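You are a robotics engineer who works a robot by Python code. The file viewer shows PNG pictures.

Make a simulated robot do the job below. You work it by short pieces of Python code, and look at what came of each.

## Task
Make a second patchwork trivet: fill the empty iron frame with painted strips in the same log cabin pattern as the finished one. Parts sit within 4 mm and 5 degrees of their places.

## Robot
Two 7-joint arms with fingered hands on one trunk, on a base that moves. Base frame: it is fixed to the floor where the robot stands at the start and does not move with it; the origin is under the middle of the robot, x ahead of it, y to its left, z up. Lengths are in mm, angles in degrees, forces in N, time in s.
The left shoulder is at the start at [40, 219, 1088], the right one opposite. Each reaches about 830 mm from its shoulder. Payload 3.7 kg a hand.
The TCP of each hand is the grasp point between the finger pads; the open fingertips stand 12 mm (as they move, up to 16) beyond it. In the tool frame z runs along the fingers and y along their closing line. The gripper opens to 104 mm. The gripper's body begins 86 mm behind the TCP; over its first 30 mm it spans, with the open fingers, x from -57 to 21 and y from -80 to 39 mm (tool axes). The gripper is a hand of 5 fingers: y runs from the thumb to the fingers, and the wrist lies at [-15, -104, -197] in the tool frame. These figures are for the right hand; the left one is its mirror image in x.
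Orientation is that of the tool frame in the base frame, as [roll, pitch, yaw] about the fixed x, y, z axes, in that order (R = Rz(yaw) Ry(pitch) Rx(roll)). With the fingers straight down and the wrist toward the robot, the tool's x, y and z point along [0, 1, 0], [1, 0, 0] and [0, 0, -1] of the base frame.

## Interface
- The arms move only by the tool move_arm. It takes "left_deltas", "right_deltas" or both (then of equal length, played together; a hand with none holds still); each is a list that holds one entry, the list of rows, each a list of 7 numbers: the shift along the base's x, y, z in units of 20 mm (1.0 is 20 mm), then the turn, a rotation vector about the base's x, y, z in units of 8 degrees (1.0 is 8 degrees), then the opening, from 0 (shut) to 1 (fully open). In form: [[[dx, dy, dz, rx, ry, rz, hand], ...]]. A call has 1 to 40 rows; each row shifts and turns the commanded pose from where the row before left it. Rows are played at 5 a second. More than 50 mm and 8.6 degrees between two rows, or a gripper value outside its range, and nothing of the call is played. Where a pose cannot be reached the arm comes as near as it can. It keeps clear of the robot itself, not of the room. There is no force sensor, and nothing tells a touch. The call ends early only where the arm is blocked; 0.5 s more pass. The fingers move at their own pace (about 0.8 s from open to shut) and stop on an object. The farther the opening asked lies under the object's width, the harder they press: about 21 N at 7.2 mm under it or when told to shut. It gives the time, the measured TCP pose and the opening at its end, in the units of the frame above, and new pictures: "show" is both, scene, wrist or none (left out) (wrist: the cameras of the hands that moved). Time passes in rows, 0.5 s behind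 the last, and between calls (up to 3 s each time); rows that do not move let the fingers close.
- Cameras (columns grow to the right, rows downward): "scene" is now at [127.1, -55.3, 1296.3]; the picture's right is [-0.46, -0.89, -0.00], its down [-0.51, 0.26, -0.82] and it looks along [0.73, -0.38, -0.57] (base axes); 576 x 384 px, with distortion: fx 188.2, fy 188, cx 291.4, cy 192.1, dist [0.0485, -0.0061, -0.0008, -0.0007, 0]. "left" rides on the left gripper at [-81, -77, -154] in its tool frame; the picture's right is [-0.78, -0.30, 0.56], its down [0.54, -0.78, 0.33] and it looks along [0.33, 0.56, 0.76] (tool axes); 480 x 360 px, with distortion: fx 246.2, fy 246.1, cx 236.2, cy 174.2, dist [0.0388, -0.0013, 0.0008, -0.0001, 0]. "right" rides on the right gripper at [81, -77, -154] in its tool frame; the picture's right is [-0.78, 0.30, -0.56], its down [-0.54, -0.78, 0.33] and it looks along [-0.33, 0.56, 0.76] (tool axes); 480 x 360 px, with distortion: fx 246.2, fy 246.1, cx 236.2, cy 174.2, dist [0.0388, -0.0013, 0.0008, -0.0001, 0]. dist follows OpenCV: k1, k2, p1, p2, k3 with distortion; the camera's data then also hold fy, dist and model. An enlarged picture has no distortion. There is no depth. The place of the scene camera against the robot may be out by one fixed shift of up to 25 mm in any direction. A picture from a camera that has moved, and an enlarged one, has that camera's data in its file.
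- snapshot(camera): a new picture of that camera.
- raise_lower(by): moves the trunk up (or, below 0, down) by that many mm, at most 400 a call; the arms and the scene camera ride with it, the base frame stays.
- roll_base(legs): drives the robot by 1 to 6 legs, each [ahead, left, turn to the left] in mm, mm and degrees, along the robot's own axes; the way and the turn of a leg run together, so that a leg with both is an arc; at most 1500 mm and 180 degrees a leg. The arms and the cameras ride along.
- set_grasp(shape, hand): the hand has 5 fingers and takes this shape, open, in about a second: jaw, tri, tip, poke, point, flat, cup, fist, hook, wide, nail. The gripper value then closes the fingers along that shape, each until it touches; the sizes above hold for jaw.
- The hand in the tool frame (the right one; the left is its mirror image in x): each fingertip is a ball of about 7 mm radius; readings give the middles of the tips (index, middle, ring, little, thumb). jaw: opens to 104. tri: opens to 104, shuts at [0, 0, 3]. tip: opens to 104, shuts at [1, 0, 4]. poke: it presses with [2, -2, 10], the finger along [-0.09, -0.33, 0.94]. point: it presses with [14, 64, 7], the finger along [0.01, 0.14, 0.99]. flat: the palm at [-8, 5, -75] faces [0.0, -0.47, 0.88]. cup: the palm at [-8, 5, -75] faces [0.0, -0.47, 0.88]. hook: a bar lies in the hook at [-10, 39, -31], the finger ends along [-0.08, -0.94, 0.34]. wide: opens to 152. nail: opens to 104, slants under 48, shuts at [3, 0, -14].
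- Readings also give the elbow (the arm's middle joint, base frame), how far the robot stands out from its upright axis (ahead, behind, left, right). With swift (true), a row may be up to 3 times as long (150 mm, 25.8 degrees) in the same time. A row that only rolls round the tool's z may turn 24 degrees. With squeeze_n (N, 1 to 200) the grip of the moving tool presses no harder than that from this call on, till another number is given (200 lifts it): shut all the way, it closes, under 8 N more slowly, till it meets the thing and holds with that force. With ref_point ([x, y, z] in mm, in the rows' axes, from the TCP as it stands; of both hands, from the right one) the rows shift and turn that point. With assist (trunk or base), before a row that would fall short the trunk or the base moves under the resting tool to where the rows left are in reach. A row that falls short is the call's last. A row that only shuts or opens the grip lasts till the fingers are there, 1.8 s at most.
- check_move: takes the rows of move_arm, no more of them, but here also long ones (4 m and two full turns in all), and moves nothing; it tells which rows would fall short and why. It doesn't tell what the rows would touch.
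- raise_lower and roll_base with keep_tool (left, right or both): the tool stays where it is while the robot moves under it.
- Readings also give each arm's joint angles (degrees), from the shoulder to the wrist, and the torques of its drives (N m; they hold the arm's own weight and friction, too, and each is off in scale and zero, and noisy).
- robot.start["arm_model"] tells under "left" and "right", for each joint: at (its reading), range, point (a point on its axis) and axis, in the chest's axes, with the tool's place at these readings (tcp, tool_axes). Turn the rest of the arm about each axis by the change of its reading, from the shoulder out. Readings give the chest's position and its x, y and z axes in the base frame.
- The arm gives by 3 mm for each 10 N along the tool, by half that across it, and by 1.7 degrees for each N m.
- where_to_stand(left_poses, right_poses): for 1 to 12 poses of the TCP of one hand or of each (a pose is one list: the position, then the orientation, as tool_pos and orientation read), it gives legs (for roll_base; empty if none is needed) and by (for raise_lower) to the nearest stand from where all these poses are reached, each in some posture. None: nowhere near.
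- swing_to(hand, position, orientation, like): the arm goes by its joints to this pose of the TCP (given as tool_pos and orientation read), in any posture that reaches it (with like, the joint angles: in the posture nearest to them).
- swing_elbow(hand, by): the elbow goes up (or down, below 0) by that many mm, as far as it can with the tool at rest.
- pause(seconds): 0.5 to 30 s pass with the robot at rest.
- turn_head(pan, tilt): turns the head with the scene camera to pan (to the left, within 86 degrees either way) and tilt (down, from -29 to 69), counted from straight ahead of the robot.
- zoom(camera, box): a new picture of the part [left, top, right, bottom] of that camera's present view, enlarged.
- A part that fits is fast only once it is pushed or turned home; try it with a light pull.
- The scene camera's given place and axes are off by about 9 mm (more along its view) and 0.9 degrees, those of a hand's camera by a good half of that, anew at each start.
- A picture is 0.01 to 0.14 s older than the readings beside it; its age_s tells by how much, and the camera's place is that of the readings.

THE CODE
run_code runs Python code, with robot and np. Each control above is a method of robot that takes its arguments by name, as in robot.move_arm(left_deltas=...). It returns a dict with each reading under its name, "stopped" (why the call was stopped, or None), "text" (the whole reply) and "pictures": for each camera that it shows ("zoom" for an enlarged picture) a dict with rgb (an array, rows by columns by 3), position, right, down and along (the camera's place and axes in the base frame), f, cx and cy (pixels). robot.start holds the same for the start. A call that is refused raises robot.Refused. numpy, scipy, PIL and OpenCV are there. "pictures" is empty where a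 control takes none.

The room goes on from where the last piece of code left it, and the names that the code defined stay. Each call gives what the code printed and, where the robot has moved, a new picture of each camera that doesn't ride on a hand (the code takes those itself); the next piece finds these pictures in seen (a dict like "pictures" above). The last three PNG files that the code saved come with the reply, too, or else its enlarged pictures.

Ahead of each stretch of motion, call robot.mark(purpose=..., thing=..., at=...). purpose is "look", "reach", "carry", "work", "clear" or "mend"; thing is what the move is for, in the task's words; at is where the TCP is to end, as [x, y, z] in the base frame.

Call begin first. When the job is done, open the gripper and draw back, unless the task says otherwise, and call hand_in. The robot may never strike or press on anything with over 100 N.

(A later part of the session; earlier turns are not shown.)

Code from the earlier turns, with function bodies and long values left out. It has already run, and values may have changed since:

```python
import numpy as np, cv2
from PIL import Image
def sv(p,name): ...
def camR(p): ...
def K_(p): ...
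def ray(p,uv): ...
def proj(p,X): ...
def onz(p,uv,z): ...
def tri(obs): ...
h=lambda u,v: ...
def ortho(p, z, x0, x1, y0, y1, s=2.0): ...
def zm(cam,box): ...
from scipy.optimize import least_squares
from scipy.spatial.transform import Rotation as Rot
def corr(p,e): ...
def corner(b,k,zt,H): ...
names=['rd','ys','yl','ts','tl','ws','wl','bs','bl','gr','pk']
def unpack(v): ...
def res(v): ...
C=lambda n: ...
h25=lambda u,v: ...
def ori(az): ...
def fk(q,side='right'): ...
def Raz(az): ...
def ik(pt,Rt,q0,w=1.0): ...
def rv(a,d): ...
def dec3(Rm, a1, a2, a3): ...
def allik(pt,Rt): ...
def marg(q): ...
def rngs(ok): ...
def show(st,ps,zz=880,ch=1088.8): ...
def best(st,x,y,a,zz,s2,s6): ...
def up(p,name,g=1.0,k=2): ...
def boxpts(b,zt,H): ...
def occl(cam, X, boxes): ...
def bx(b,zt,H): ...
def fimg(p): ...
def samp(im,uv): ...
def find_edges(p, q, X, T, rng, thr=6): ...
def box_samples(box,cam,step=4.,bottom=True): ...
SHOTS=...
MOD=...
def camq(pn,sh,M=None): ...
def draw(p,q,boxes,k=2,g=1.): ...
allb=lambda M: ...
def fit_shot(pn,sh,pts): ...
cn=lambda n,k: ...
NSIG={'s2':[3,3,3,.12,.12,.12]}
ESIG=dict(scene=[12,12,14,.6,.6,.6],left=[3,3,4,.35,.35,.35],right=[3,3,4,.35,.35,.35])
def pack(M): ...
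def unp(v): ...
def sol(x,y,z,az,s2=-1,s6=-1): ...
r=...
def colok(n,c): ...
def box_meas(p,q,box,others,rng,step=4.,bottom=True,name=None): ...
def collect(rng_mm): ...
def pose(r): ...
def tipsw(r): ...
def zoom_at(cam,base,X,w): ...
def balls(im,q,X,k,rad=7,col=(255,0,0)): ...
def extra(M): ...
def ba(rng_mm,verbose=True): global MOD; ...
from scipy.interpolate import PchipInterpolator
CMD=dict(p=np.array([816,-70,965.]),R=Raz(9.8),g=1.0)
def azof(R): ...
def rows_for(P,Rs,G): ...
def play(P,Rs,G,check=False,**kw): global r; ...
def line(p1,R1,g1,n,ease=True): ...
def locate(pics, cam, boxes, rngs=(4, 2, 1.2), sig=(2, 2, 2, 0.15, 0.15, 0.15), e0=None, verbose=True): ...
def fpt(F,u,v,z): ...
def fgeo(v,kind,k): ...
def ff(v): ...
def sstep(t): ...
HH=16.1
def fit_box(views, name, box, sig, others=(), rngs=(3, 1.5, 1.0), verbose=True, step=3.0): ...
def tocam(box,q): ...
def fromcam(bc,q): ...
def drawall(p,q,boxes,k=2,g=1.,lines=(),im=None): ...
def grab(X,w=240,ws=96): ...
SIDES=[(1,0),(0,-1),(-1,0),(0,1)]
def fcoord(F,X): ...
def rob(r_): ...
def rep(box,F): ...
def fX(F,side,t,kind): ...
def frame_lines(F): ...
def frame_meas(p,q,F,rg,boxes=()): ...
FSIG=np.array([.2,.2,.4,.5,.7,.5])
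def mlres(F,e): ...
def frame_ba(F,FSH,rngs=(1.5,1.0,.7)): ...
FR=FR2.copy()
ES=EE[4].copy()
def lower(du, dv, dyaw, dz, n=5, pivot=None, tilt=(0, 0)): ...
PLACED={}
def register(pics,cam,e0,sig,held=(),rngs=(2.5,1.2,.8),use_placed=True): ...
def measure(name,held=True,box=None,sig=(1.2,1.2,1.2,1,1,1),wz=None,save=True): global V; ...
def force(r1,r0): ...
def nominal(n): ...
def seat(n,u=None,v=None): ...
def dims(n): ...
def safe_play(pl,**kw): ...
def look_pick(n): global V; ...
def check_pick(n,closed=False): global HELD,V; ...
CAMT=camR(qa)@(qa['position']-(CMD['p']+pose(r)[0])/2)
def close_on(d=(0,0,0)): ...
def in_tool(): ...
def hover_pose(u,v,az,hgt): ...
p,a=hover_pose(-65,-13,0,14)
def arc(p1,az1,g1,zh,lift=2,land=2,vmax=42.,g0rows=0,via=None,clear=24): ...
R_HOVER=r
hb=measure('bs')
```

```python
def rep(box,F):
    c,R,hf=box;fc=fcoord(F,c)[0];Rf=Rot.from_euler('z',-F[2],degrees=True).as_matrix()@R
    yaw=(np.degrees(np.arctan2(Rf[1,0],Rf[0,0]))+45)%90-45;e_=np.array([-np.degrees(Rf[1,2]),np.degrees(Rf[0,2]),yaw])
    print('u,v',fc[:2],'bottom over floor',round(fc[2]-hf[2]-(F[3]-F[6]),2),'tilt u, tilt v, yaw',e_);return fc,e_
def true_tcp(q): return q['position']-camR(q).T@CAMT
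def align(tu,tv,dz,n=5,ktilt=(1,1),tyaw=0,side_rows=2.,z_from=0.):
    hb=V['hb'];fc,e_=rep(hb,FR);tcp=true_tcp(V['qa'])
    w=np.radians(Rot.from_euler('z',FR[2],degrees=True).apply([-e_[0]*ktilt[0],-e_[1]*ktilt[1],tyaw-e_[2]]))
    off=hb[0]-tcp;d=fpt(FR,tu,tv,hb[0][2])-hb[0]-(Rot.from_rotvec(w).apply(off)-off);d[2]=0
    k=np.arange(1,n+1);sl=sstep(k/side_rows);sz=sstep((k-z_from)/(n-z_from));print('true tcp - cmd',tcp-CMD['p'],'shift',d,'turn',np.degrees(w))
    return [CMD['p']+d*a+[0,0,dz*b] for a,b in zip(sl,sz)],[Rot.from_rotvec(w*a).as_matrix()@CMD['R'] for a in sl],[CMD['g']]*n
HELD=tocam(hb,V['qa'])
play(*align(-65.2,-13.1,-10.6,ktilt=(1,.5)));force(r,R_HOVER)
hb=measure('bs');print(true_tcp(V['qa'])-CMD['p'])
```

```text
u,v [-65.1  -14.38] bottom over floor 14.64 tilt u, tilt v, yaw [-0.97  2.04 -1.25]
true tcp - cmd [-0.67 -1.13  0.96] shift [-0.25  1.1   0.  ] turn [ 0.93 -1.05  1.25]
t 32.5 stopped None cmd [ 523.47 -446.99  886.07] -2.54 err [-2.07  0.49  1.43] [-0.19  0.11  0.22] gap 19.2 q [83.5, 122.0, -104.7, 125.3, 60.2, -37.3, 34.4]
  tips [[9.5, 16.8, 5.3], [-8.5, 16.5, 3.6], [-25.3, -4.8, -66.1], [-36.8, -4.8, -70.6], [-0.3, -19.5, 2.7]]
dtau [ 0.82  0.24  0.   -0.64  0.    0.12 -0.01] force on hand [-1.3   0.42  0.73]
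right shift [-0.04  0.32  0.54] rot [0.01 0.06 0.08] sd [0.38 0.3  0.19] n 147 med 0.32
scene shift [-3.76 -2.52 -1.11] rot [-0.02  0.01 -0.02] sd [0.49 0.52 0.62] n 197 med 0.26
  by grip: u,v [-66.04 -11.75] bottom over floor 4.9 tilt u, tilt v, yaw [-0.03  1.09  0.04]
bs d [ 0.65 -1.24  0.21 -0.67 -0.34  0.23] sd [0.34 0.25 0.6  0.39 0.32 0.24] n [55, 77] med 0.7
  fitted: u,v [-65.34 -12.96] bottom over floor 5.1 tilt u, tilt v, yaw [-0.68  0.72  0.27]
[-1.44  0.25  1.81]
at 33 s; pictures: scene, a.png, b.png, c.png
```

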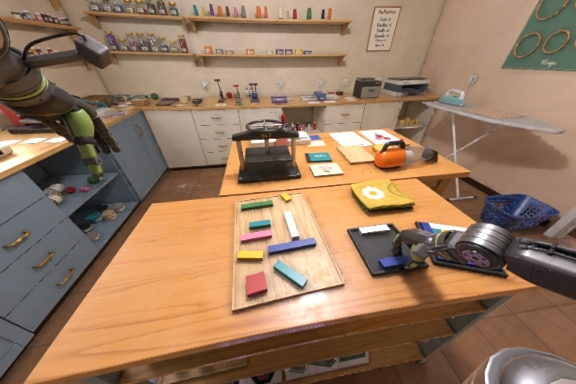

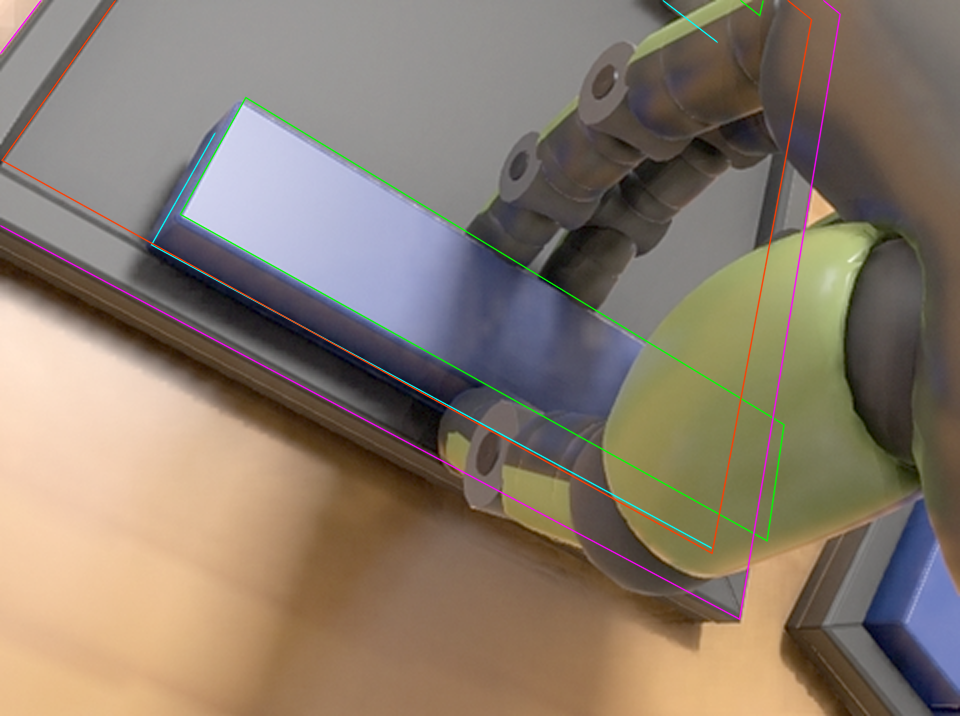

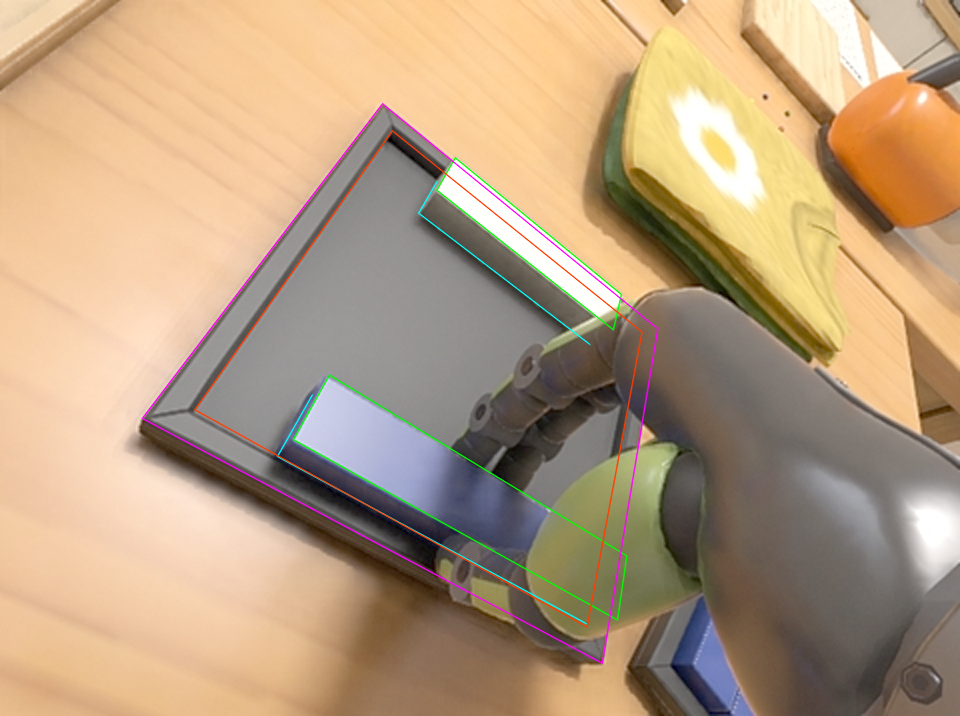

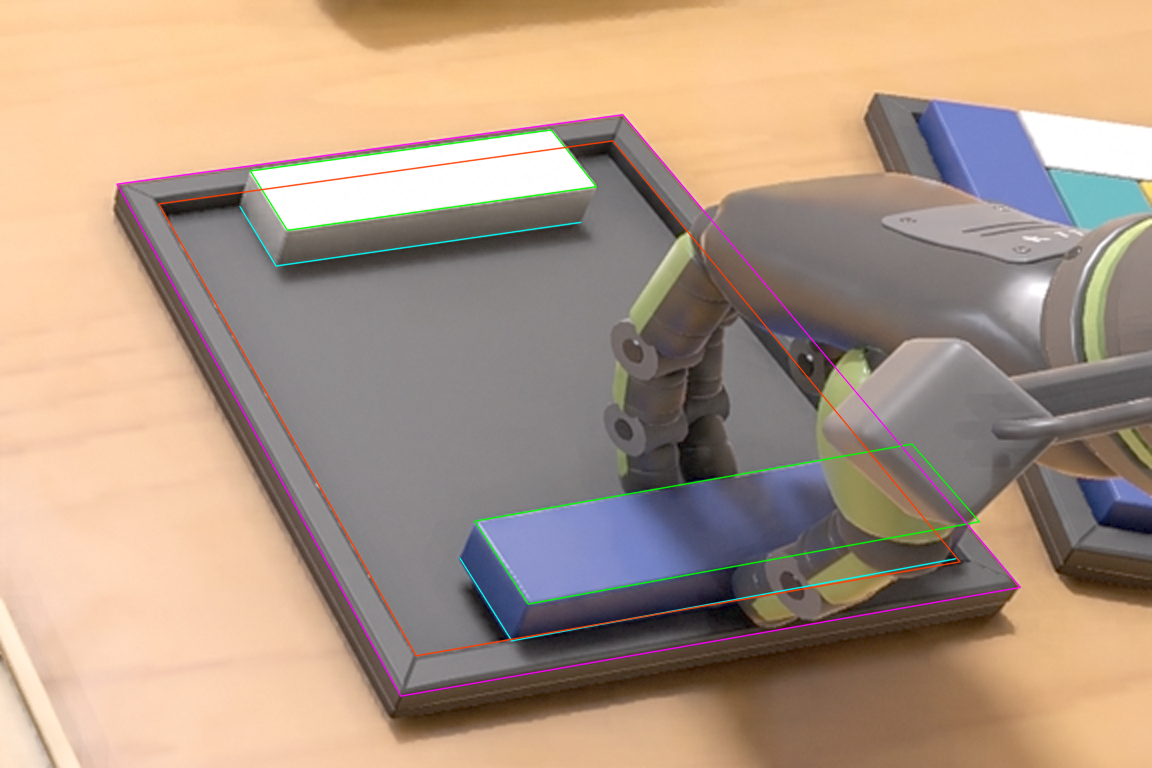

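```python
def _reg_once(pics,cam,e,e0,sig,held,rngs):
    for rg in rngs:
        D=[];Db=[]
        for p in pics:
            q=corr(p,MOD['E'][cam]+e);D.append((p,*frame_meas(p,q,FR,rg,list(held)+list(PLACED.values()))))
            for n,bb in PLACED.items():
                d=np.linalg.norm(bb[0]-q['position'])
                U,K,uv,nn=box_meas(p,q,bb,[PLACED[o] for o in PLACED if o!=n]+list(held),max(2,rg*q['f']/d),4.,bottom=False,name=n)
                if len(U)>3: Db.append((p,bb[0]+(U*bb[2])@bb[1].T,K,uv,nn,d/q['f']))
        def f(e):
            r_=[]
            for p,S,Tt,K,uv,n in D:
                q=corr(p,MOD['E'][cam]+e);X=fX(FR,S,Tt,K)
                if len(K): r_.append(((proj(q,X)-uv)*n).sum(1)*np.linalg.norm(X-q['position'],axis=1)/q['f']/FSIG[K])
            for p,X,K,uv,nn,s in Db: r_.append(((proj(corr(p,MOD['E'][cam]+e),X)-uv)*nn).sum(1)*s/np.array([.3,.4,.7,.4])[K])
            return np.r_[rob(np.concatenate(r_)),(e-e0)/sig]
        s=least_squares(f,e);e=s.x
    return e,np.exp(-s.fun[:-6]**2/.5).sum()-.5*(s.fun[-6:]**2).sum(),s
def register(pics,cam,e0,sig,held=(),rngs=(2.,1.2,.8)):
    Rc=camR(pics[0]);st=[(0,0,0)]+([(2,0,0),(-2,0,0),(0,2,0),(0,-2,0),(1.5,1.5,0),(-1.5,-1.5,0),(1.5,-1.5,0),(-1.5,1.5,0),(0,0,2),(0,0,-2)] if cam=='right' else [(1.5,0,0),(-1.5,0,0),(0,1.5,0),(0,-1.5,0)])
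    out=[_reg_once(pics,cam,e0+np.r_[Rc@np.array(d,float),0,0,0],e0,np.array(sig),held,rngs) for d in st]
    e,sc_,s=max(out,key=lambda t:t[1]);cv=np.linalg.inv(s.jac.T@s.jac)
    print(cam,'shift',Rc.T@e[:3],'rot',e[3:],'sd',np.sqrt(np.diag(cv))[:3],'n',len(s.fun),'med',np.median(np.abs(s.fun)).round(2),'scores',np.round([o[1] for o in out]));return e
hb=measure('bs');print(true_tcp(V['qa'])-CMD['p'])
```

```text
right shift [0.19 0.42 0.39] rot [0.   0.08 0.06] sd [0.34 0.29 0.17] n 149 med 0.28 scores [101. 101. 101. 103.  62. 101. 101. 101. 101. 101. 102.]
scene shift [-3.78 -2.54 -1.09] rot [-0.02  0.01 -0.02] sd [0.48 0.51 0.62] n 199 med 0.27 scores [140. 140. 140. 140. 140.]
  by grip: u,v [-65.82 -11.73] bottom over floor 4.79 tilt u, tilt v, yaw [-0.06  1.1   0.04]
bs d [ 0.54 -1.34  0.   -0.51 -0.07  0.24] sd [0.33 0.24 0.58 0.39 0.31 0.24] n [52, 77] med 0.59
  fitted: u,v [-65.24 -13.05] bottom over floor 4.8 tilt u, tilt v, yaw [-0.57  1.    0.28]
[-1.22  0.27  1.7 ]
at 33 s; pictures: a.png, b.png, c.png
```

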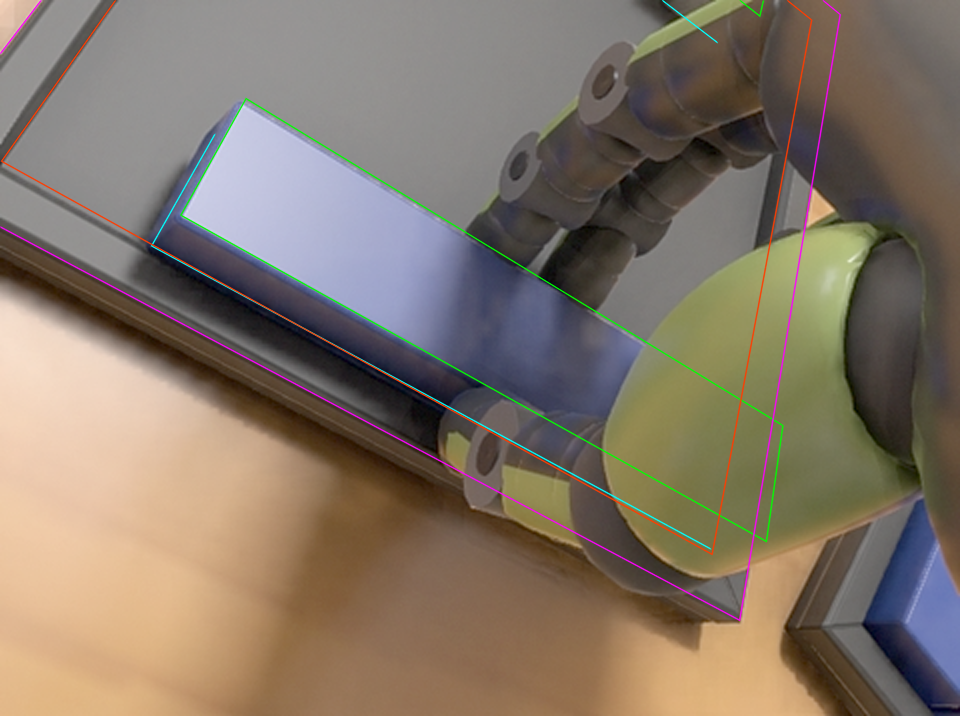

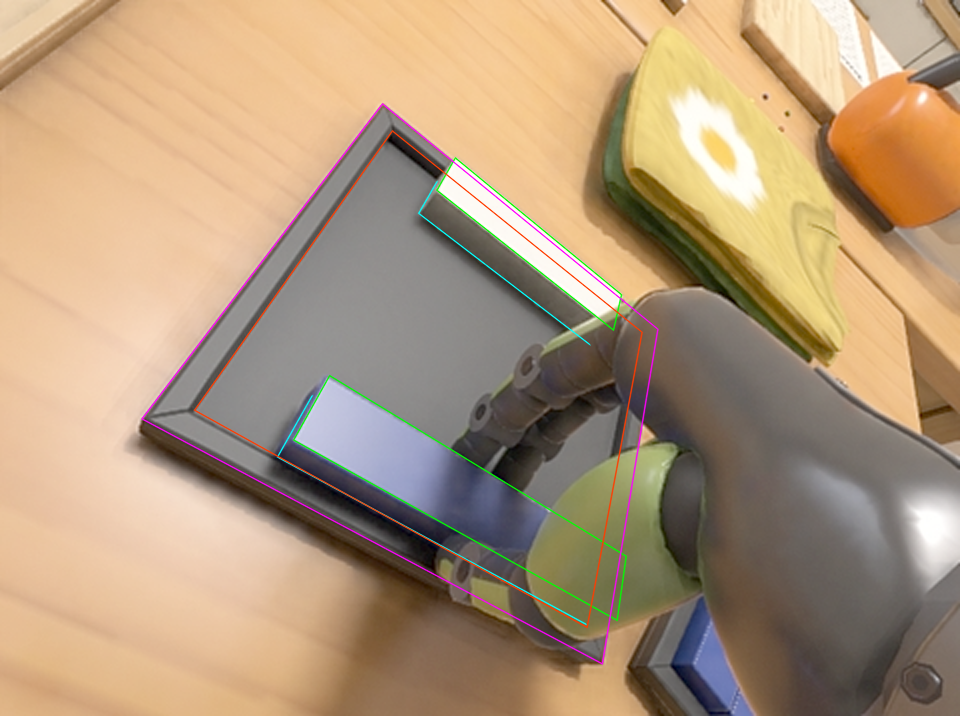

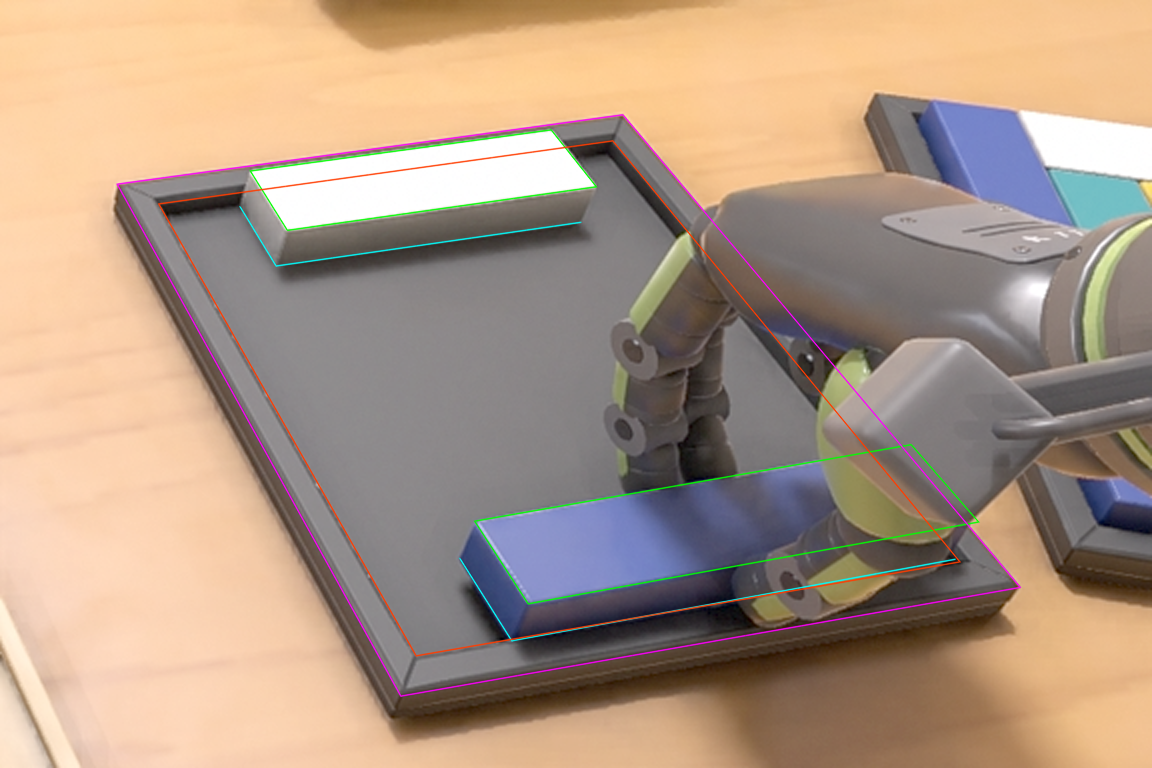

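```python
def measure(name,box=None,sig=(1.2,1.2,1.2,1,1,1),ws=1.0):
    global V
    Wf=robot.snapshot(camera='right')['pictures']['right'];Sf=robot.snapshot(camera='scene')['pictures']['scene']
    hb=fromcam(HELD,corr(Wf,MOD['E']['right'])) if box is None else box
    Wa=zoom_at('right',Wf,hb[0],220);Wb=zoom_at('right',Wf,fpt(FR,0,0,FR[3]),400);Sa=zoom_at('scene',Sf,fpt(FR,0,0,FR[3]+5),102)
    tiles=[zm('right',[x,y,x+160,y+120]) for x in (0,160,320) for y in (0,120,240) if (x,y) not in ((320,120),(320,240))]
    Sb=zoom_at('scene',Sf,hb[0],64)
    ew=register(tiles,'right',np.zeros(6),[1.3,1.3,1.3,.12,.12,.12],[hb]);es=register([Sa],'scene',ES,[1.3,1.3,1.3,.06,.06,.06],[hb])
    cw=lambda p:corr(p,MOD['E']['right']+ew);cs=lambda p:corr(p,MOD['E']['scene']+es);qa,qb,qs=cw(Wa),cw(Wb),cs(Sa)
    if box is None: hb=fromcam(HELD,qa);print('  by grip:',end=' ');rep(hb,FR)
    oth=[PLACED[o] for o in PLACED if o!=name]
    hb=fit_box([(Wa,qa,1),(Sb,cs(Sb),ws)],name,hb,sig,oth);print('  fitted:',end=' ');fc,e_=rep(hb,FR)
    bs_=[hb]+oth
    Image.fromarray(drawall(Wb,qb,bs_,2,.6,frame_lines(FR))).save('a.png');Image.fromarray(drawall(Wa,qa,bs_,2,.6,frame_lines(FR))).save('b.png');Image.fromarray(drawall(Sb,cs(Sb),bs_,2,.6,frame_lines(FR))).save('c.png')
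    V=dict(Wf=Wf,Sf=Sf,Wa=Wa,Wb=Wb,Sa=Sa,Sb=Sb,qa=qa,qb=qb,qs=qs,qsb=cs(Sb),ew=ew,es=es,hb=hb,fc=fc,rpy=e_,tiles=tiles)
    print('true tcp - cmd',true_tcp(qa)-CMD['p'])
    return hb
hb=measure('bs')
for p in V['tiles']:
    q=corr(p,MOD['E']['right']+V['ew']);S,Tt,K,uv,n=frame_meas(p,q,FR,1.0,[hb]+list(PLACED.values()))
    if len(K):
        X=fX(FR,S,Tt,K);Nn=fX(FR+np.r_[0,0,0,0,1,1,0,0,0,0,0],S,Tt,K);sc_=((proj(q,Nn)-proj(q,X))*n).sum(1);d=((uv-proj(q,X))*n).sum(1)/sc_
        print([(tuple(map(int,s_)),int(k),int(m_.sum()),round(float(np.median(d[m_])),2)) for s_ in SIDES for k in range(5) for m_ in [(S==s_).all(1)&(K==k)] if m_.sum()])
```

```text
right shift [0.98 0.75 0.08] rot [-0.02  0.11 -0.01] sd [0.35 0.26 0.16] n 149 med 0.19 scores [110. 110. 109. 110.  74. 110.  69. 110. 109. 110. 107.]
scene shift [-3.79 -2.53 -1.09] rot [-0.02  0.01 -0.02] sd [0.49 0.51 0.62] n 199 med 0.28 scores [139. 139. 139. 139. 139.]
  by grip: u,v [-65.09 -11.53] bottom over floor 4.54 tilt u, tilt v, yaw [-0.13  1.13  0.07]
bs d [ 0.64 -2.17 -1.3   0.33  0.98  0.74] sd [0.33 0.24 0.57 0.4  0.29 0.25] n [57, 75] med 0.53
  fitted: u,v [-64.37 -13.67] bottom over floor 3.24 tilt u, tilt v, yaw [0.15 2.12 0.81]
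true tcp - cmd [-0.48  0.45  1.45]
[((0, 1), 0, 8, 0.02)]
[((-1, 0), 4, 13, -0.13), ((0, 1), 0, 15, -0.02)]
[((1, 0), 1, 9, 0.07), ((1, 0), 2, 6, -0.02), ((0, 1), 0, 20, 0.01)]
[((0, -1), 0, 2, 0.09), ((0, -1), 2, 5, 0.17), ((0, -1), 3, 8, -0.57), ((-1, 0), 4, 1, -0.2)]
[((0, -1), 0, 2, 0.12), ((-1, 0), 4, 2, -0.32)]
at 33 s; pictures: a.png, b.png, c.png
```

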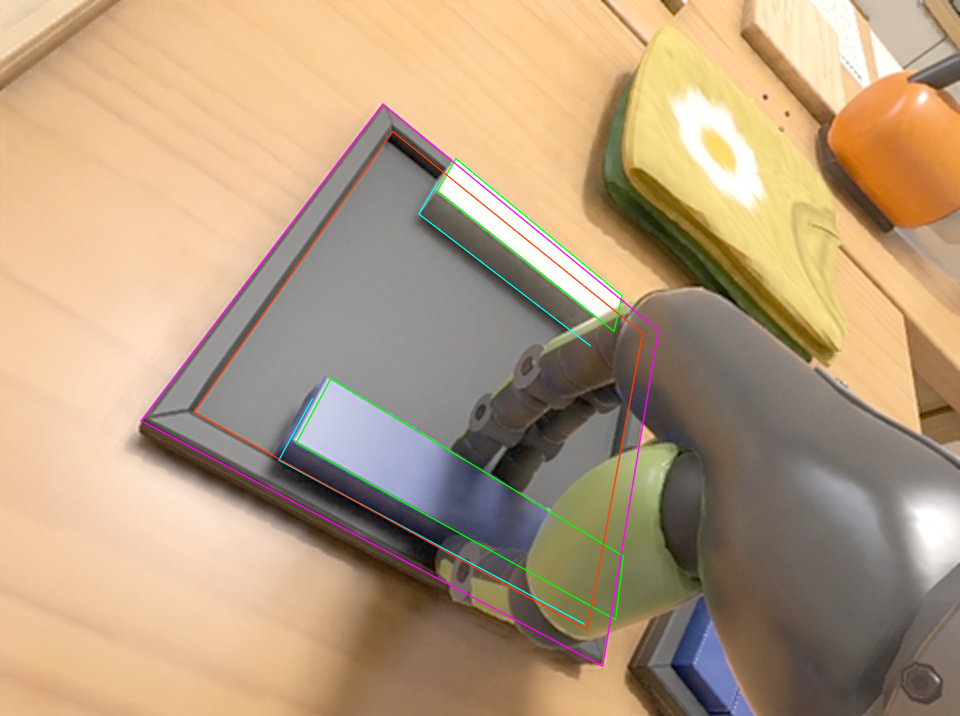

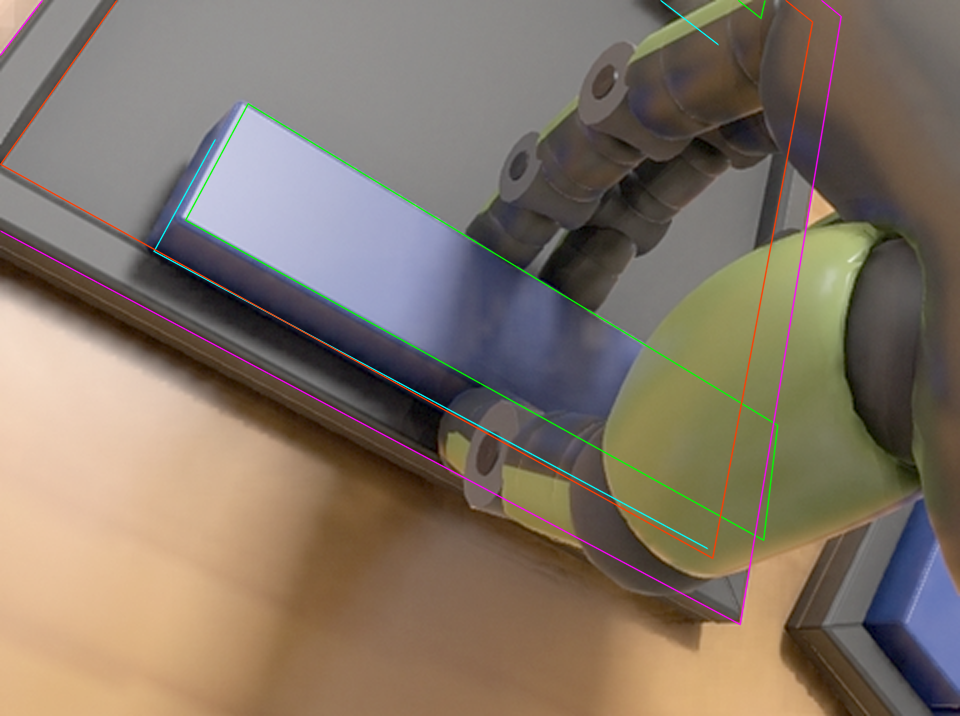

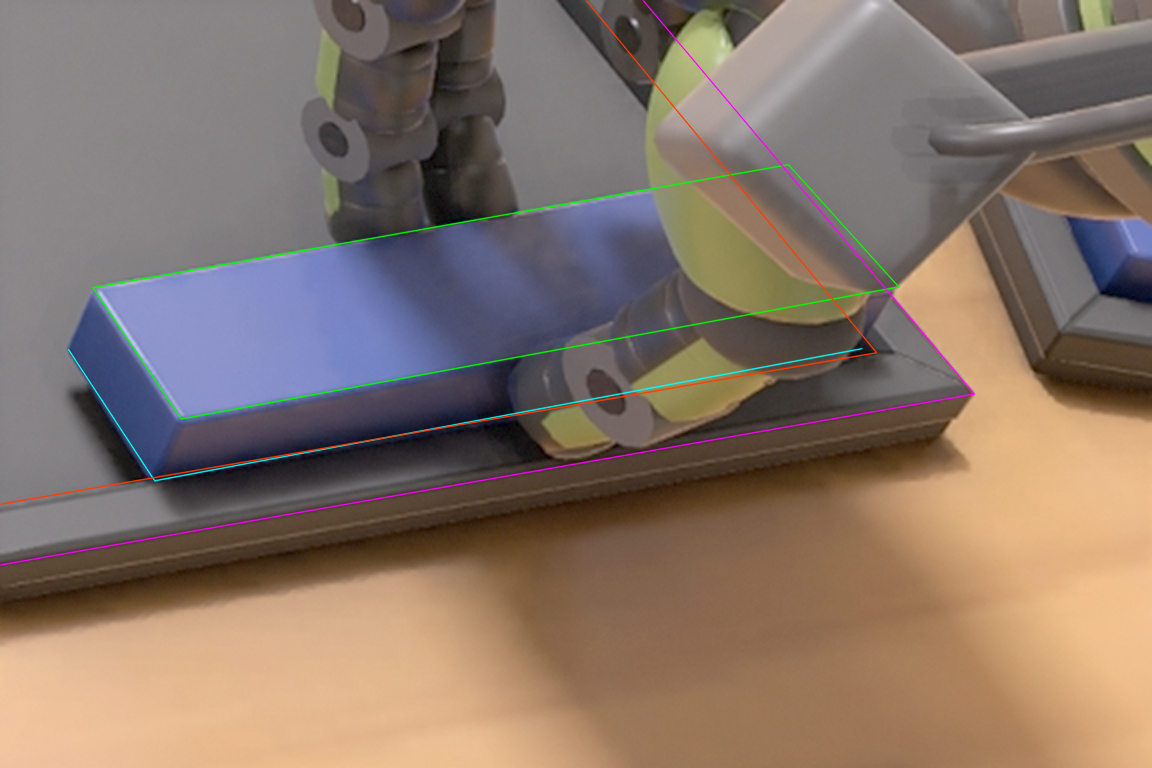

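```python
fl=FR[3]-FR[6]
for a_,b_ in [((243,101),(95,288)),((178,213),(181,418))]:
    X,e_=tri([(V['qa'],h(*a_)),(V['qsb'],h(*b_))]);print(fcoord(FR,X)[0]-[0,0,fl+HH],e_)
print(fcoord(FR,V['qa']['position']),fcoord(FR,V['qs']['position']))
k1=zoom_at('right',V['Wf'],fpt(FR,-68,68,875),130);k2=zoom_at('scene',V['Sf'],fpt(FR,-68,62,875),36)
up(k1,'a',.55);up(k2,'b',.55)
```

```text
[-54.15  51.96   5.39] [0. 0.]
[-78.58  52.28   6.89] [0.3 0.3]
[[-149.98   70.58 1046.68]] [[-344.09  364.54 1376.13]]
at 33 s; pictures: a.png, b.png
```

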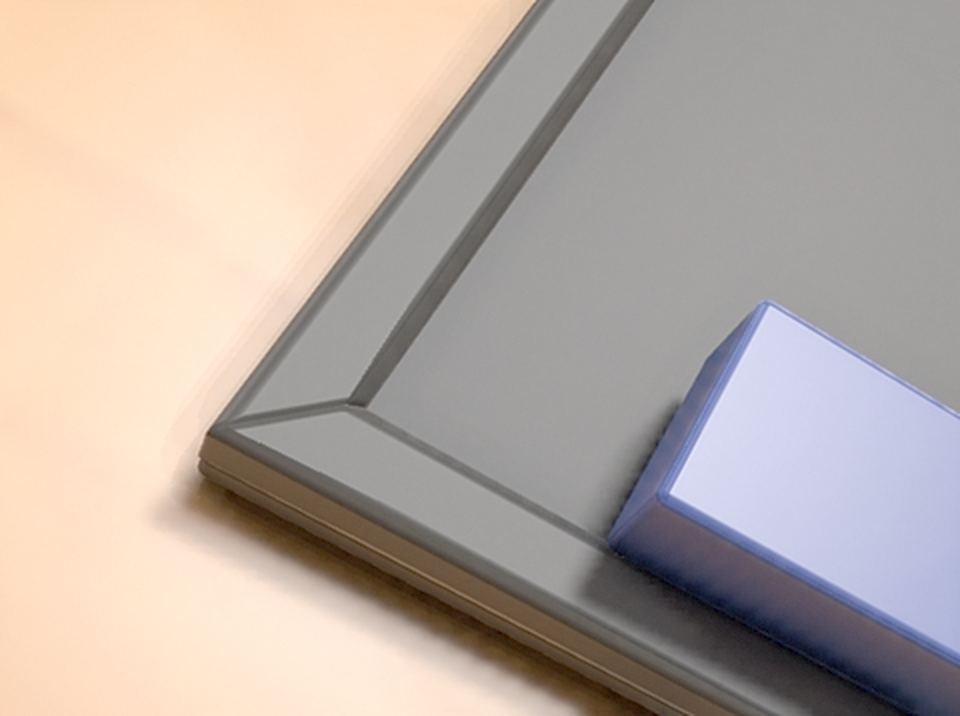

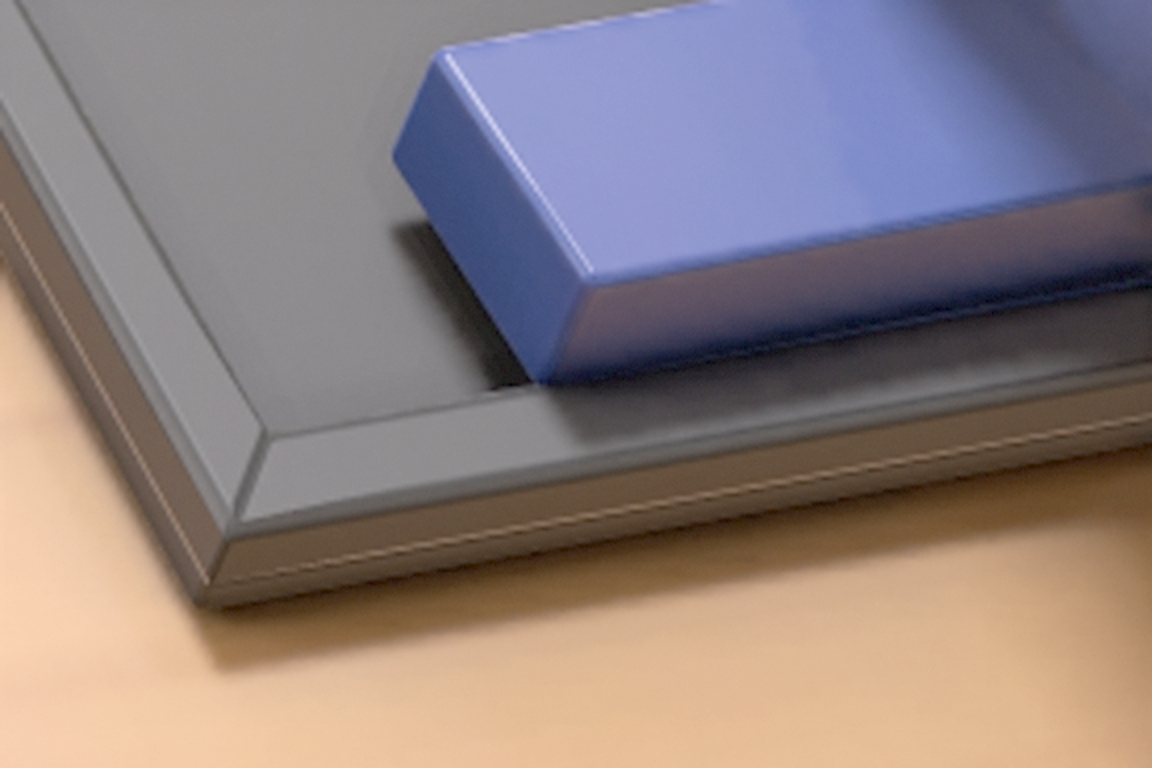

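```python
RHO=0.8
def epts(c,R,hf,U,K,cam,rho=None,kb=0.):
    # c (3,) or (n,3); R (3,3) or (n,3,3); rounded edges
    rho=RHO if rho is None else rho
    n=len(U);R=np.broadcast_to(R,(n,3,3));on=(np.abs(U)>0.9999);Nl=np.sign(U)*on;Tl=(~on).astype(float)
    mv=lambda a:np.einsum('nij,nj->ni',R,a)
    Xi=c+mv(U*hf-rho*Nl);Nw=mv(Nl)/np.sqrt(2);Tw=mv(Tl)
    m_=np.cross(Tw,Xi-cam);m_/=np.linalg.norm(m_,axis=1)[:,None];m_*=np.sign((m_*Nw).sum(1))[:,None]
    inn=Nl.copy();inn[:,2]=0
    return np.where((K==1)[:,None],Xi+rho*Nw-kb*mv(inn),Xi+rho*m_)
def dimfit():
    D=collect(1.0)
    def f(v,split=False):
        M=unp(v);Bm=v[23:78].reshape(-1,5);r_=[]
        for sh,pn,idx,U,K,uv,nn in D:
            b=Bm[idx];q=camq(pn,sh,M);R=Rot.from_euler('z',b[:,2:3],degrees=True).as_matrix()
            X=epts(np.c_[b[:,:2],np.full(len(b),M['zt']-M['H']/2)],R,np.c_[b[:,3:5],np.full(len(b),M['H'])]/2,U,K,q['position'],kb=M['bev'][0])
            r_.append(((proj(q,X)-uv)*nn).sum(1)/np.array([.6,2.0,1.5,.8])[K])
        pr=[M['E'][k]/ESIG[k] for k in ESIG]+[M['N'][k]/NSIG.get(k,[1,1,1,.1,.1,.1]) for k in SHOTS]+[M['bev']/.5,extra(M)]
        return np.r_[rob(np.concatenate(r_)),np.concatenate(pr)]
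    s=least_squares(f,pack(MOD),max_nfev=20);return unp(s.x)
M2=dimfit();print(M2['zt'],M2['H'],M2['bev'],M2['E']['right'],MOD['E']['right'])
for n in names: print(n,M2['B'][n],M2['B'][n]-MOD['B'][n])
```

```text
882.6146102605546 16.841814131561335 [-0.01 -0.   -0.  ] [-0.41  1.07 -8.59 -0.18 -0.36  0.01] [-0.55  1.4  -8.55 -0.1  -0.33  0.  ]
rd [543.11 -21.65   5.19  50.61  51.21] [-0.02  0.18 -0.06  0.3   0.23]
ys [ 901.28 -168.87   19.57   51.34   25.05] [-0.29 -0.07  0.02  0.24  0.18]
yl [635.48  -9.56 -12.98  24.92  77.17] [ 0.01  0.1  -0.08  0.28  0.32]
ts [762.38 -47.01  -1.46  25.26  77.09] [-0.14  0.04 -0.06  0.37  0.1 ]
tl [ 552.   -115.74  -48.14   25.02  102.88] [-0.17  0.1  -0.04  0.33  0.51]
ws [814.49 -71.29   9.71  25.21 103.  ] [-0.12  0.   -0.06  0.23  0.2 ]
wl [ 738.37 -158.37    2.3   129.27   25.22] [-0.14  0.01 -0.02  0.17  0.16]
bs [ 778.28 -227.54   -0.01  128.59   24.82] [-0.21  0.09 -0.01  0.16  0.36]
bl [ 643.23 -142.55    0.89   24.73  155.29] [-0.11  0.02 -0.03  0.36  0.15]
gr [874.1  -44.06   0.88  24.79 129.08] [-0.24 -0.04 -0.06  0.31  0.09]
pk [709.08 -31.16   0.67  25.39 102.95] [-0.07  0.06 -0.1   0.27  0.15]
at 33 s; pictures: none, as the robot has not moved
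```

```python
MOD=M2;LEN=dict(rd=51.,ys=51.,yl=77.,ts=77.,tl=103.,ws=103.,wl=129.,bs=129.,bl=155.);WID=25.;HH=16.8;FR[6]=8.1
KS=np.array([.18,.7,.35,.25])
def fit_box(views,name,box,sig,others=(),rngs=(2.5,1.5,1.0),verbose=True,step=2.5,starts=((0,0,0),)):
    c0,R0,hf=box;mk=lambda e:(c0+e[:3],Rot.from_rotvec(np.radians(e[3:])).as_matrix()@R0,hf);out=[]
    for st in starts:
        e=np.r_[st,0,0,0.]
        for rg in rngs:
            bb=mk(e);D=[]
            for p,q,w in views:
                d=np.linalg.norm(bb[0]-q['position'])
                D.append((q,w,*box_meas(p,q,bb,others,max(2,rg*q['f']/d),step,name=name),d/q['f']))
            def f(e):
                c,R,_=mk(e)
                r_=np.concatenate([((proj(q,epts(c,R,hf,U,K,q['position']))-uv)*nn).sum(1)*w*s/KS[K] for q,w,U,K,uv,nn,s in D if len(U)])
                return np.r_[rob(r_),e/sig]
            s=least_squares(f,e);e=s.x
        out.append((np.exp(-s.fun[:-6]**2/.5).sum()-.5*(s.fun[-6:]**2).sum(),e,s,[len(d[2]) for d in D]))
    sc_,e,s,ns=max(out,key=lambda t:t[0])
    if verbose: print(name,'d',e,'sd',np.sqrt(np.diag(np.linalg.inv(s.jac.T@s.jac))),'n',ns,'med',np.median(np.abs(s.fun)).round(2),[round(o[0]) for o in out])
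    return mk(e)
def _reg_once(pics,cam,e,e0,sig,held,rngs):
    for rg in rngs:
        D=[];Db=[]
        for p in pics:
            q=corr(p,MOD['E'][cam]+e);D.append((p,*frame_meas(p,q,FR,rg,list(held)+list(PLACED.values()))))
            for n,bb in PLACED.items():
                d=np.linalg.norm(bb[0]-q['position'])
                U,K,uv,nn=box_meas(p,q,bb,[PLACED[o] for o in PLACED if o!=n]+list(held)+RIM,max(2,rg*q['f']/d),4.,bottom=False,name=n)
                if len(U)>3: Db.append((p,epts(*bb,U,K,q['position']),K,uv,nn,d/q['f']))
        def f(e):
            r_=[]
            for p,S,Tt,K,uv,n in D:
                if len(K):
                    q=corr(p,MOD['E'][cam]+e);X=fX(FR,S,Tt,K)
                    r_.append(((proj(q,X)-uv)*n).sum(1)*np.linalg.norm(X-q['position'],axis=1)/q['f']/FSIG[K])
            for p,X,K,uv,nn,s in Db: r_.append(((proj(corr(p,MOD['E'][cam]+e),X)-uv)*nn).sum(1)*s/(KS[K]*1.5))
            return np.r_[rob(np.concatenate(r_)),(e-e0)/sig]
        s=least_squares(f,e);e=s.x
    return e,np.exp(-s.fun[:-6]**2/.5).sum()-.5*(s.fun[-6:]**2).sum(),s
RIM=[(fpt(FR,83.5*a,83.5*b_,FR[3]-4.5),Rot.from_euler('z',FR[2],degrees=True).as_matrix(),np.array([3.6 if a else 87,3.6 if b_ else 87,4.])) for a,b_ in SIDES]
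ST5=((0,0,0),(-.6,.8,1.2),(.6,-.8,-1.2),(.8,.8,0),(-.8,-.8,0))
def measure(name,box=None,sig=(1.2,1.2,1.2,1,1,1),ws=1.0,also=()):
    global V
    Wf=robot.snapshot(camera='right')['pictures']['right'];Sf=robot.snapshot(camera='scene')['pictures']['scene']
    hb=fromcam(HELD,corr(Wf,MOD['E']['right'])) if box is None else box
    hf=np.array(nominal(name)[2]);hf=np.r_[hf if (hf[0]>hf[1])==(hb[2][0]>hb[2][1]) else hf[::-1],HH]/2
    Wa=zoom_at('right',Wf,hb[0],220);Wb=zoom_at('right',Wf,fpt(FR,0,0,FR[3]),400);Sa=zoom_at('scene',Sf,fpt(FR,0,0,FR[3]+5),102)
    tiles=[zm('right',[x,y,x+160,y+120]) for x in (0,160,320) for y in (0,120,240) if (x,y) not in ((320,120),(320,240))]
    Sb=zoom_at('scene',Sf,hb[0],64);Wc=zoom_at('right',Wf,hb[0]+CMD['R']@[min(hb[2].max()-25,30),0,0],130)
    ew=register(tiles,'right',np.zeros(6),[1.3,1.3,1.3,.12,.12,.12],[hb]);es=register([Sa],'scene',ES,[1.3,1.3,1.3,.06,.06,.06],[hb])
    cw=lambda p:corr(p,MOD['E']['right']+ew);cs=lambda p:corr(p,MOD['E']['scene']+es);qa,qb,qs=cw(Wa),cw(Wb),cs(Sa)
    if box is None: hb=fromcam(HELD,qa);print('  by grip:',end=' ');rep(hb,FR)
    oth=[PLACED[o] for o in PLACED if o!=name];hb=(hb[0],hb[1],hf)
    hb=fit_box([(Wa,qa,.7),(Wc,cw(Wc),1),(Sb,cs(Sb),ws)],name,hb,sig,oth+RIM,starts=ST5);print('  fitted:',end=' ');fc,e_=rep(hb,FR)
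    bs_=[hb]+oth
    Image.fromarray(drawall(Wb,qb,bs_,2,.6,frame_lines(FR))).save('a.png');Image.fromarray(drawall(Wc,cw(Wc),bs_,2,.6,frame_lines(FR))).save('b.png');Image.fromarray(drawall(Sb,cs(Sb),bs_,2,.6,frame_lines(FR))).save('c.png')
    V=dict(Wf=Wf,Sf=Sf,Wa=Wa,Wb=Wb,Wc=Wc,Sa=Sa,Sb=Sb,qa=qa,qb=qb,qs=qs,qsb=cs(Sb),ew=ew,es=es,hb=hb,fc=fc,rpy=e_,tiles=tiles,cw=cw,cs=cs)
    print('true tcp - cmd',true_tcp(qa)-CMD['p'])
    return hb
def refit(n,sig=(1.5,1.5,.15,.03,.03,1.5),start=None):
    fc=fcoord(FR,(start or PLACED[n])[0])[0];b0=seat(n,fc[0],fc[1])
    views=[(p,V['cw'](p),1) for p in V['tiles']]+[(V['Sa'],V['qs'],1)]
    oth=[PLACED[o] for o in PLACED if o!=n]+RIM+([V['hb']] if (V['hb'][0]-b0[0])[:2].dot((V['hb'][0]-b0[0])[:2])>100 else [])
    PLACED[n]=fit_box(views,n,b0,sig,oth,rngs=(1.5,1.));rep(PLACED[n],FR)
PLACED['ws']=seat('ws',64.9,-1.0)
hb=measure('bs');refit('ws')
```

```text
right shift [0.69 0.2  0.26] rot [ 0.03 -0.02  0.04] sd [0.34 0.26 0.15] n 148 med 0.22 scores [113. 113. 112. 113.  72. 113.  73. 113. 113. 112. 112.]
scene shift [-3.31 -2.44 -0.98] rot [ 0.01 -0.02 -0.02] sd [0.49 0.54 0.63] n 199 med 0.24 scores [136. 136. 108. 136. 136.]
  by grip: u,v [-65.33 -11.57] bottom over floor 5.3 tilt u, tilt v, yaw [0.02 1.21 0.07]
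bs d [-0.11 -0.33  0.19  0.82  0.73  1.13] sd [0.28 0.1  0.48 0.4  0.34 0.24] n [69, 67, 93] med 0.41 [145, 145, 140, 143, 140]
  fitted: u,v [-65.43 -11.9 ] bottom over floor 5.14 tilt u, tilt v, yaw [0.79 1.98 1.19]
true tcp - cmd [-0.7   0.39  1.51]
ws d [ 0.16 -0.34  0.04 -0.01 -0.02 -0.31] sd [0.08 0.08 0.08 0.03 0.03 0.06] n [0, 0, 0, 76, 37, 0, 0, 162] med 0.47 [171]
u,v [65.07 -1.33] bottom over floor 0.04 tilt u, tilt v, yaw [-0.01 -0.02 -0.31]
at 33 s; pictures: a.png, b.png, c.png
```

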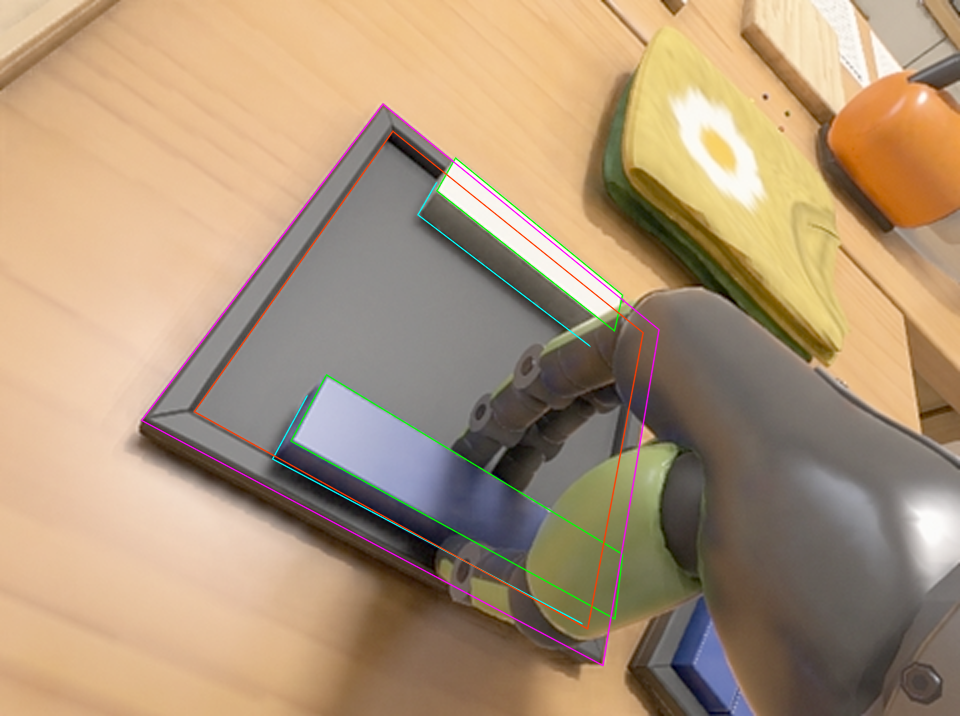

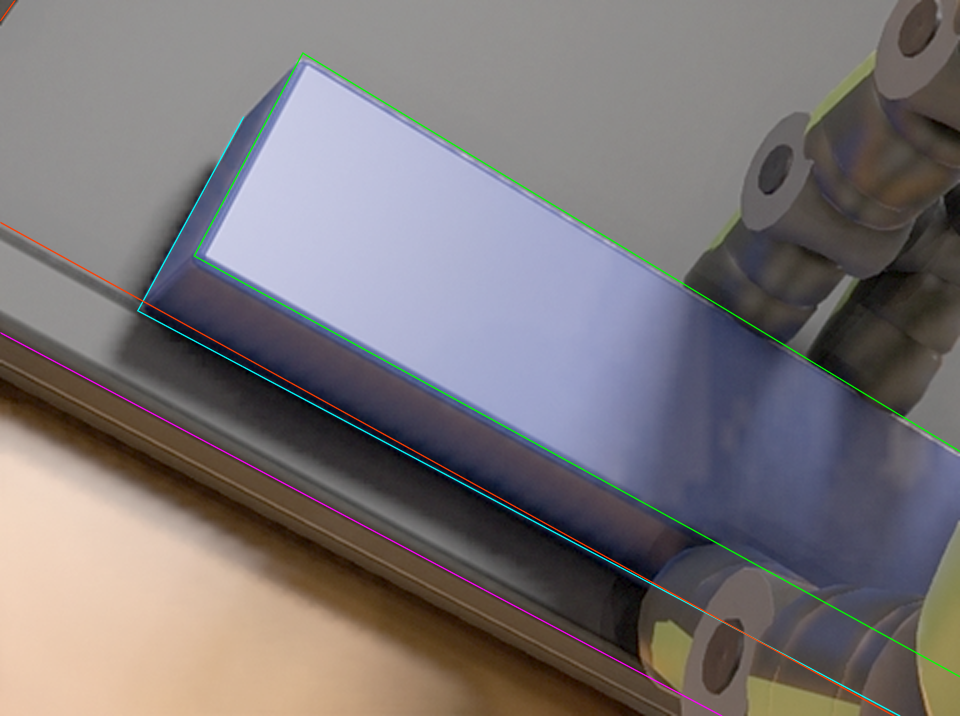

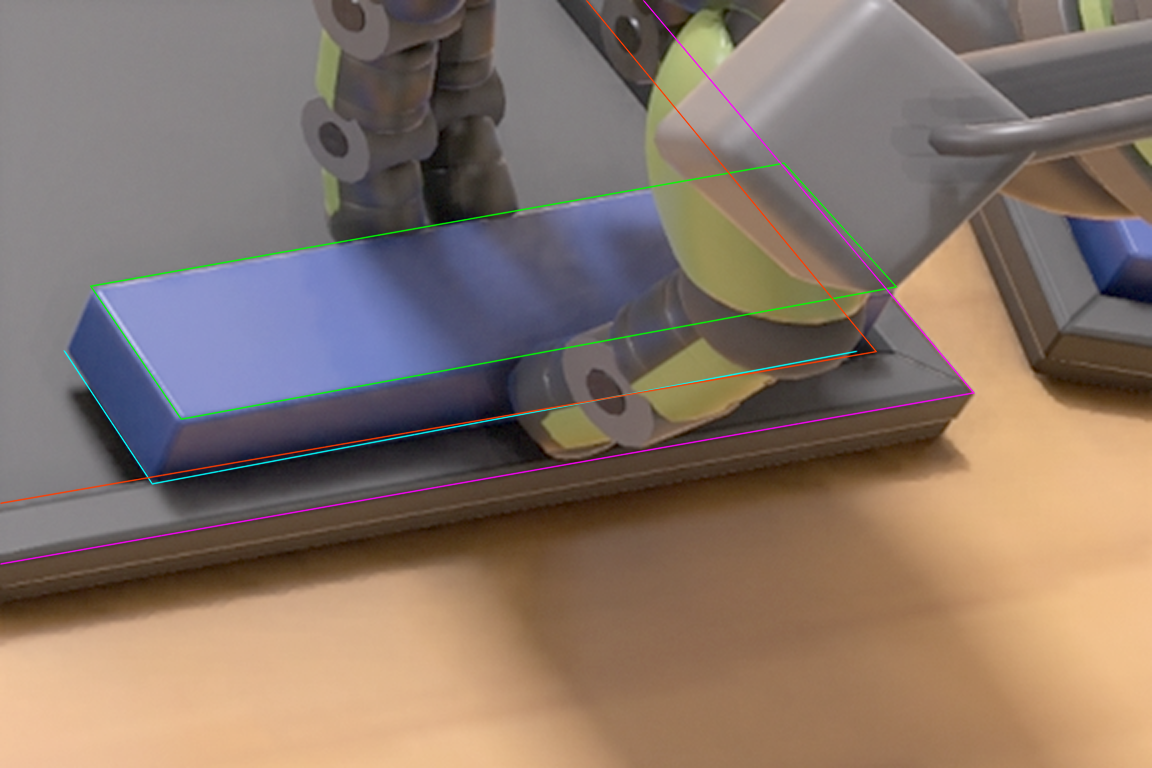

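```python
HELD=tocam(hb,V['qa'])
play(*align(-65.2,-13.1,-1.6,n=3,ktilt=(.4,0),tyaw=0.35));force(r,R_HOVER)
hb=measure('bs')
```

```text
u,v [-65.43 -11.9 ] bottom over floor 5.14 tilt u, tilt v, yaw [0.79 1.98 1.19]
true tcp - cmd [-0.7   0.39  1.51] shift [ 0.18 -1.14  0.  ] turn [-0.31  0.01 -0.84]
t 33.4 stopped None cmd [ 523.65 -448.13  884.47] -3.37 err [-0.85  0.23  1.13] [ 0.24  0.29 -0.03] gap 19.2 q [83.8, 121.8, -105.2, 125.3, 59.0, -37.7, 36.0]
  tips [[9.5, 16.8, 5.3], [-8.5, 16.5, 3.6], [-25.3, -4.8, -66.1], [-36.8, -4.8, -70.6], [-0.3, -19.5, 2.7]]
dtau [ 0.56  0.37  0.21 -0.17  0.06  0.11 -0.06] force on hand [ 0.12  0.11 -0.92]
right shift [ 1.48  0.28 -0.49] rot [ 0.06 -0.03 -0.06] sd [0.34 0.27 0.15] n 148 med 0.11 scores [128. 128. 128. 128.  84. 128. 128. 128. 127. 128. 128.]
scene shift [-3.24 -2.35 -0.87] rot [ 0.01 -0.01 -0.  ] sd [0.49 0.54 0.63] n 202 med 0.24 scores [148. 148. 108. 146. 148.]
  by grip: u,v [-65.32 -12.97] bottom over floor 2.78 tilt u, tilt v, yaw [0.84 2.02 0.19]
bs d [-0.12  0.02  0.38 -0.26 -0.02 -0.11] sd [0.1  0.1  0.18 0.13 0.32 0.06] n [69, 66, 95] med 0.32 [156, 156, 151, 154, 151]
  fitted: u,v [-65.44 -12.96] bottom over floor 3.16 tilt u, tilt v, yaw [0.58 1.99 0.08]
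true tcp - cmd [-0.81  0.46  0.75]
at 33 s; pictures: scene, a.png, b.png, c.png
```

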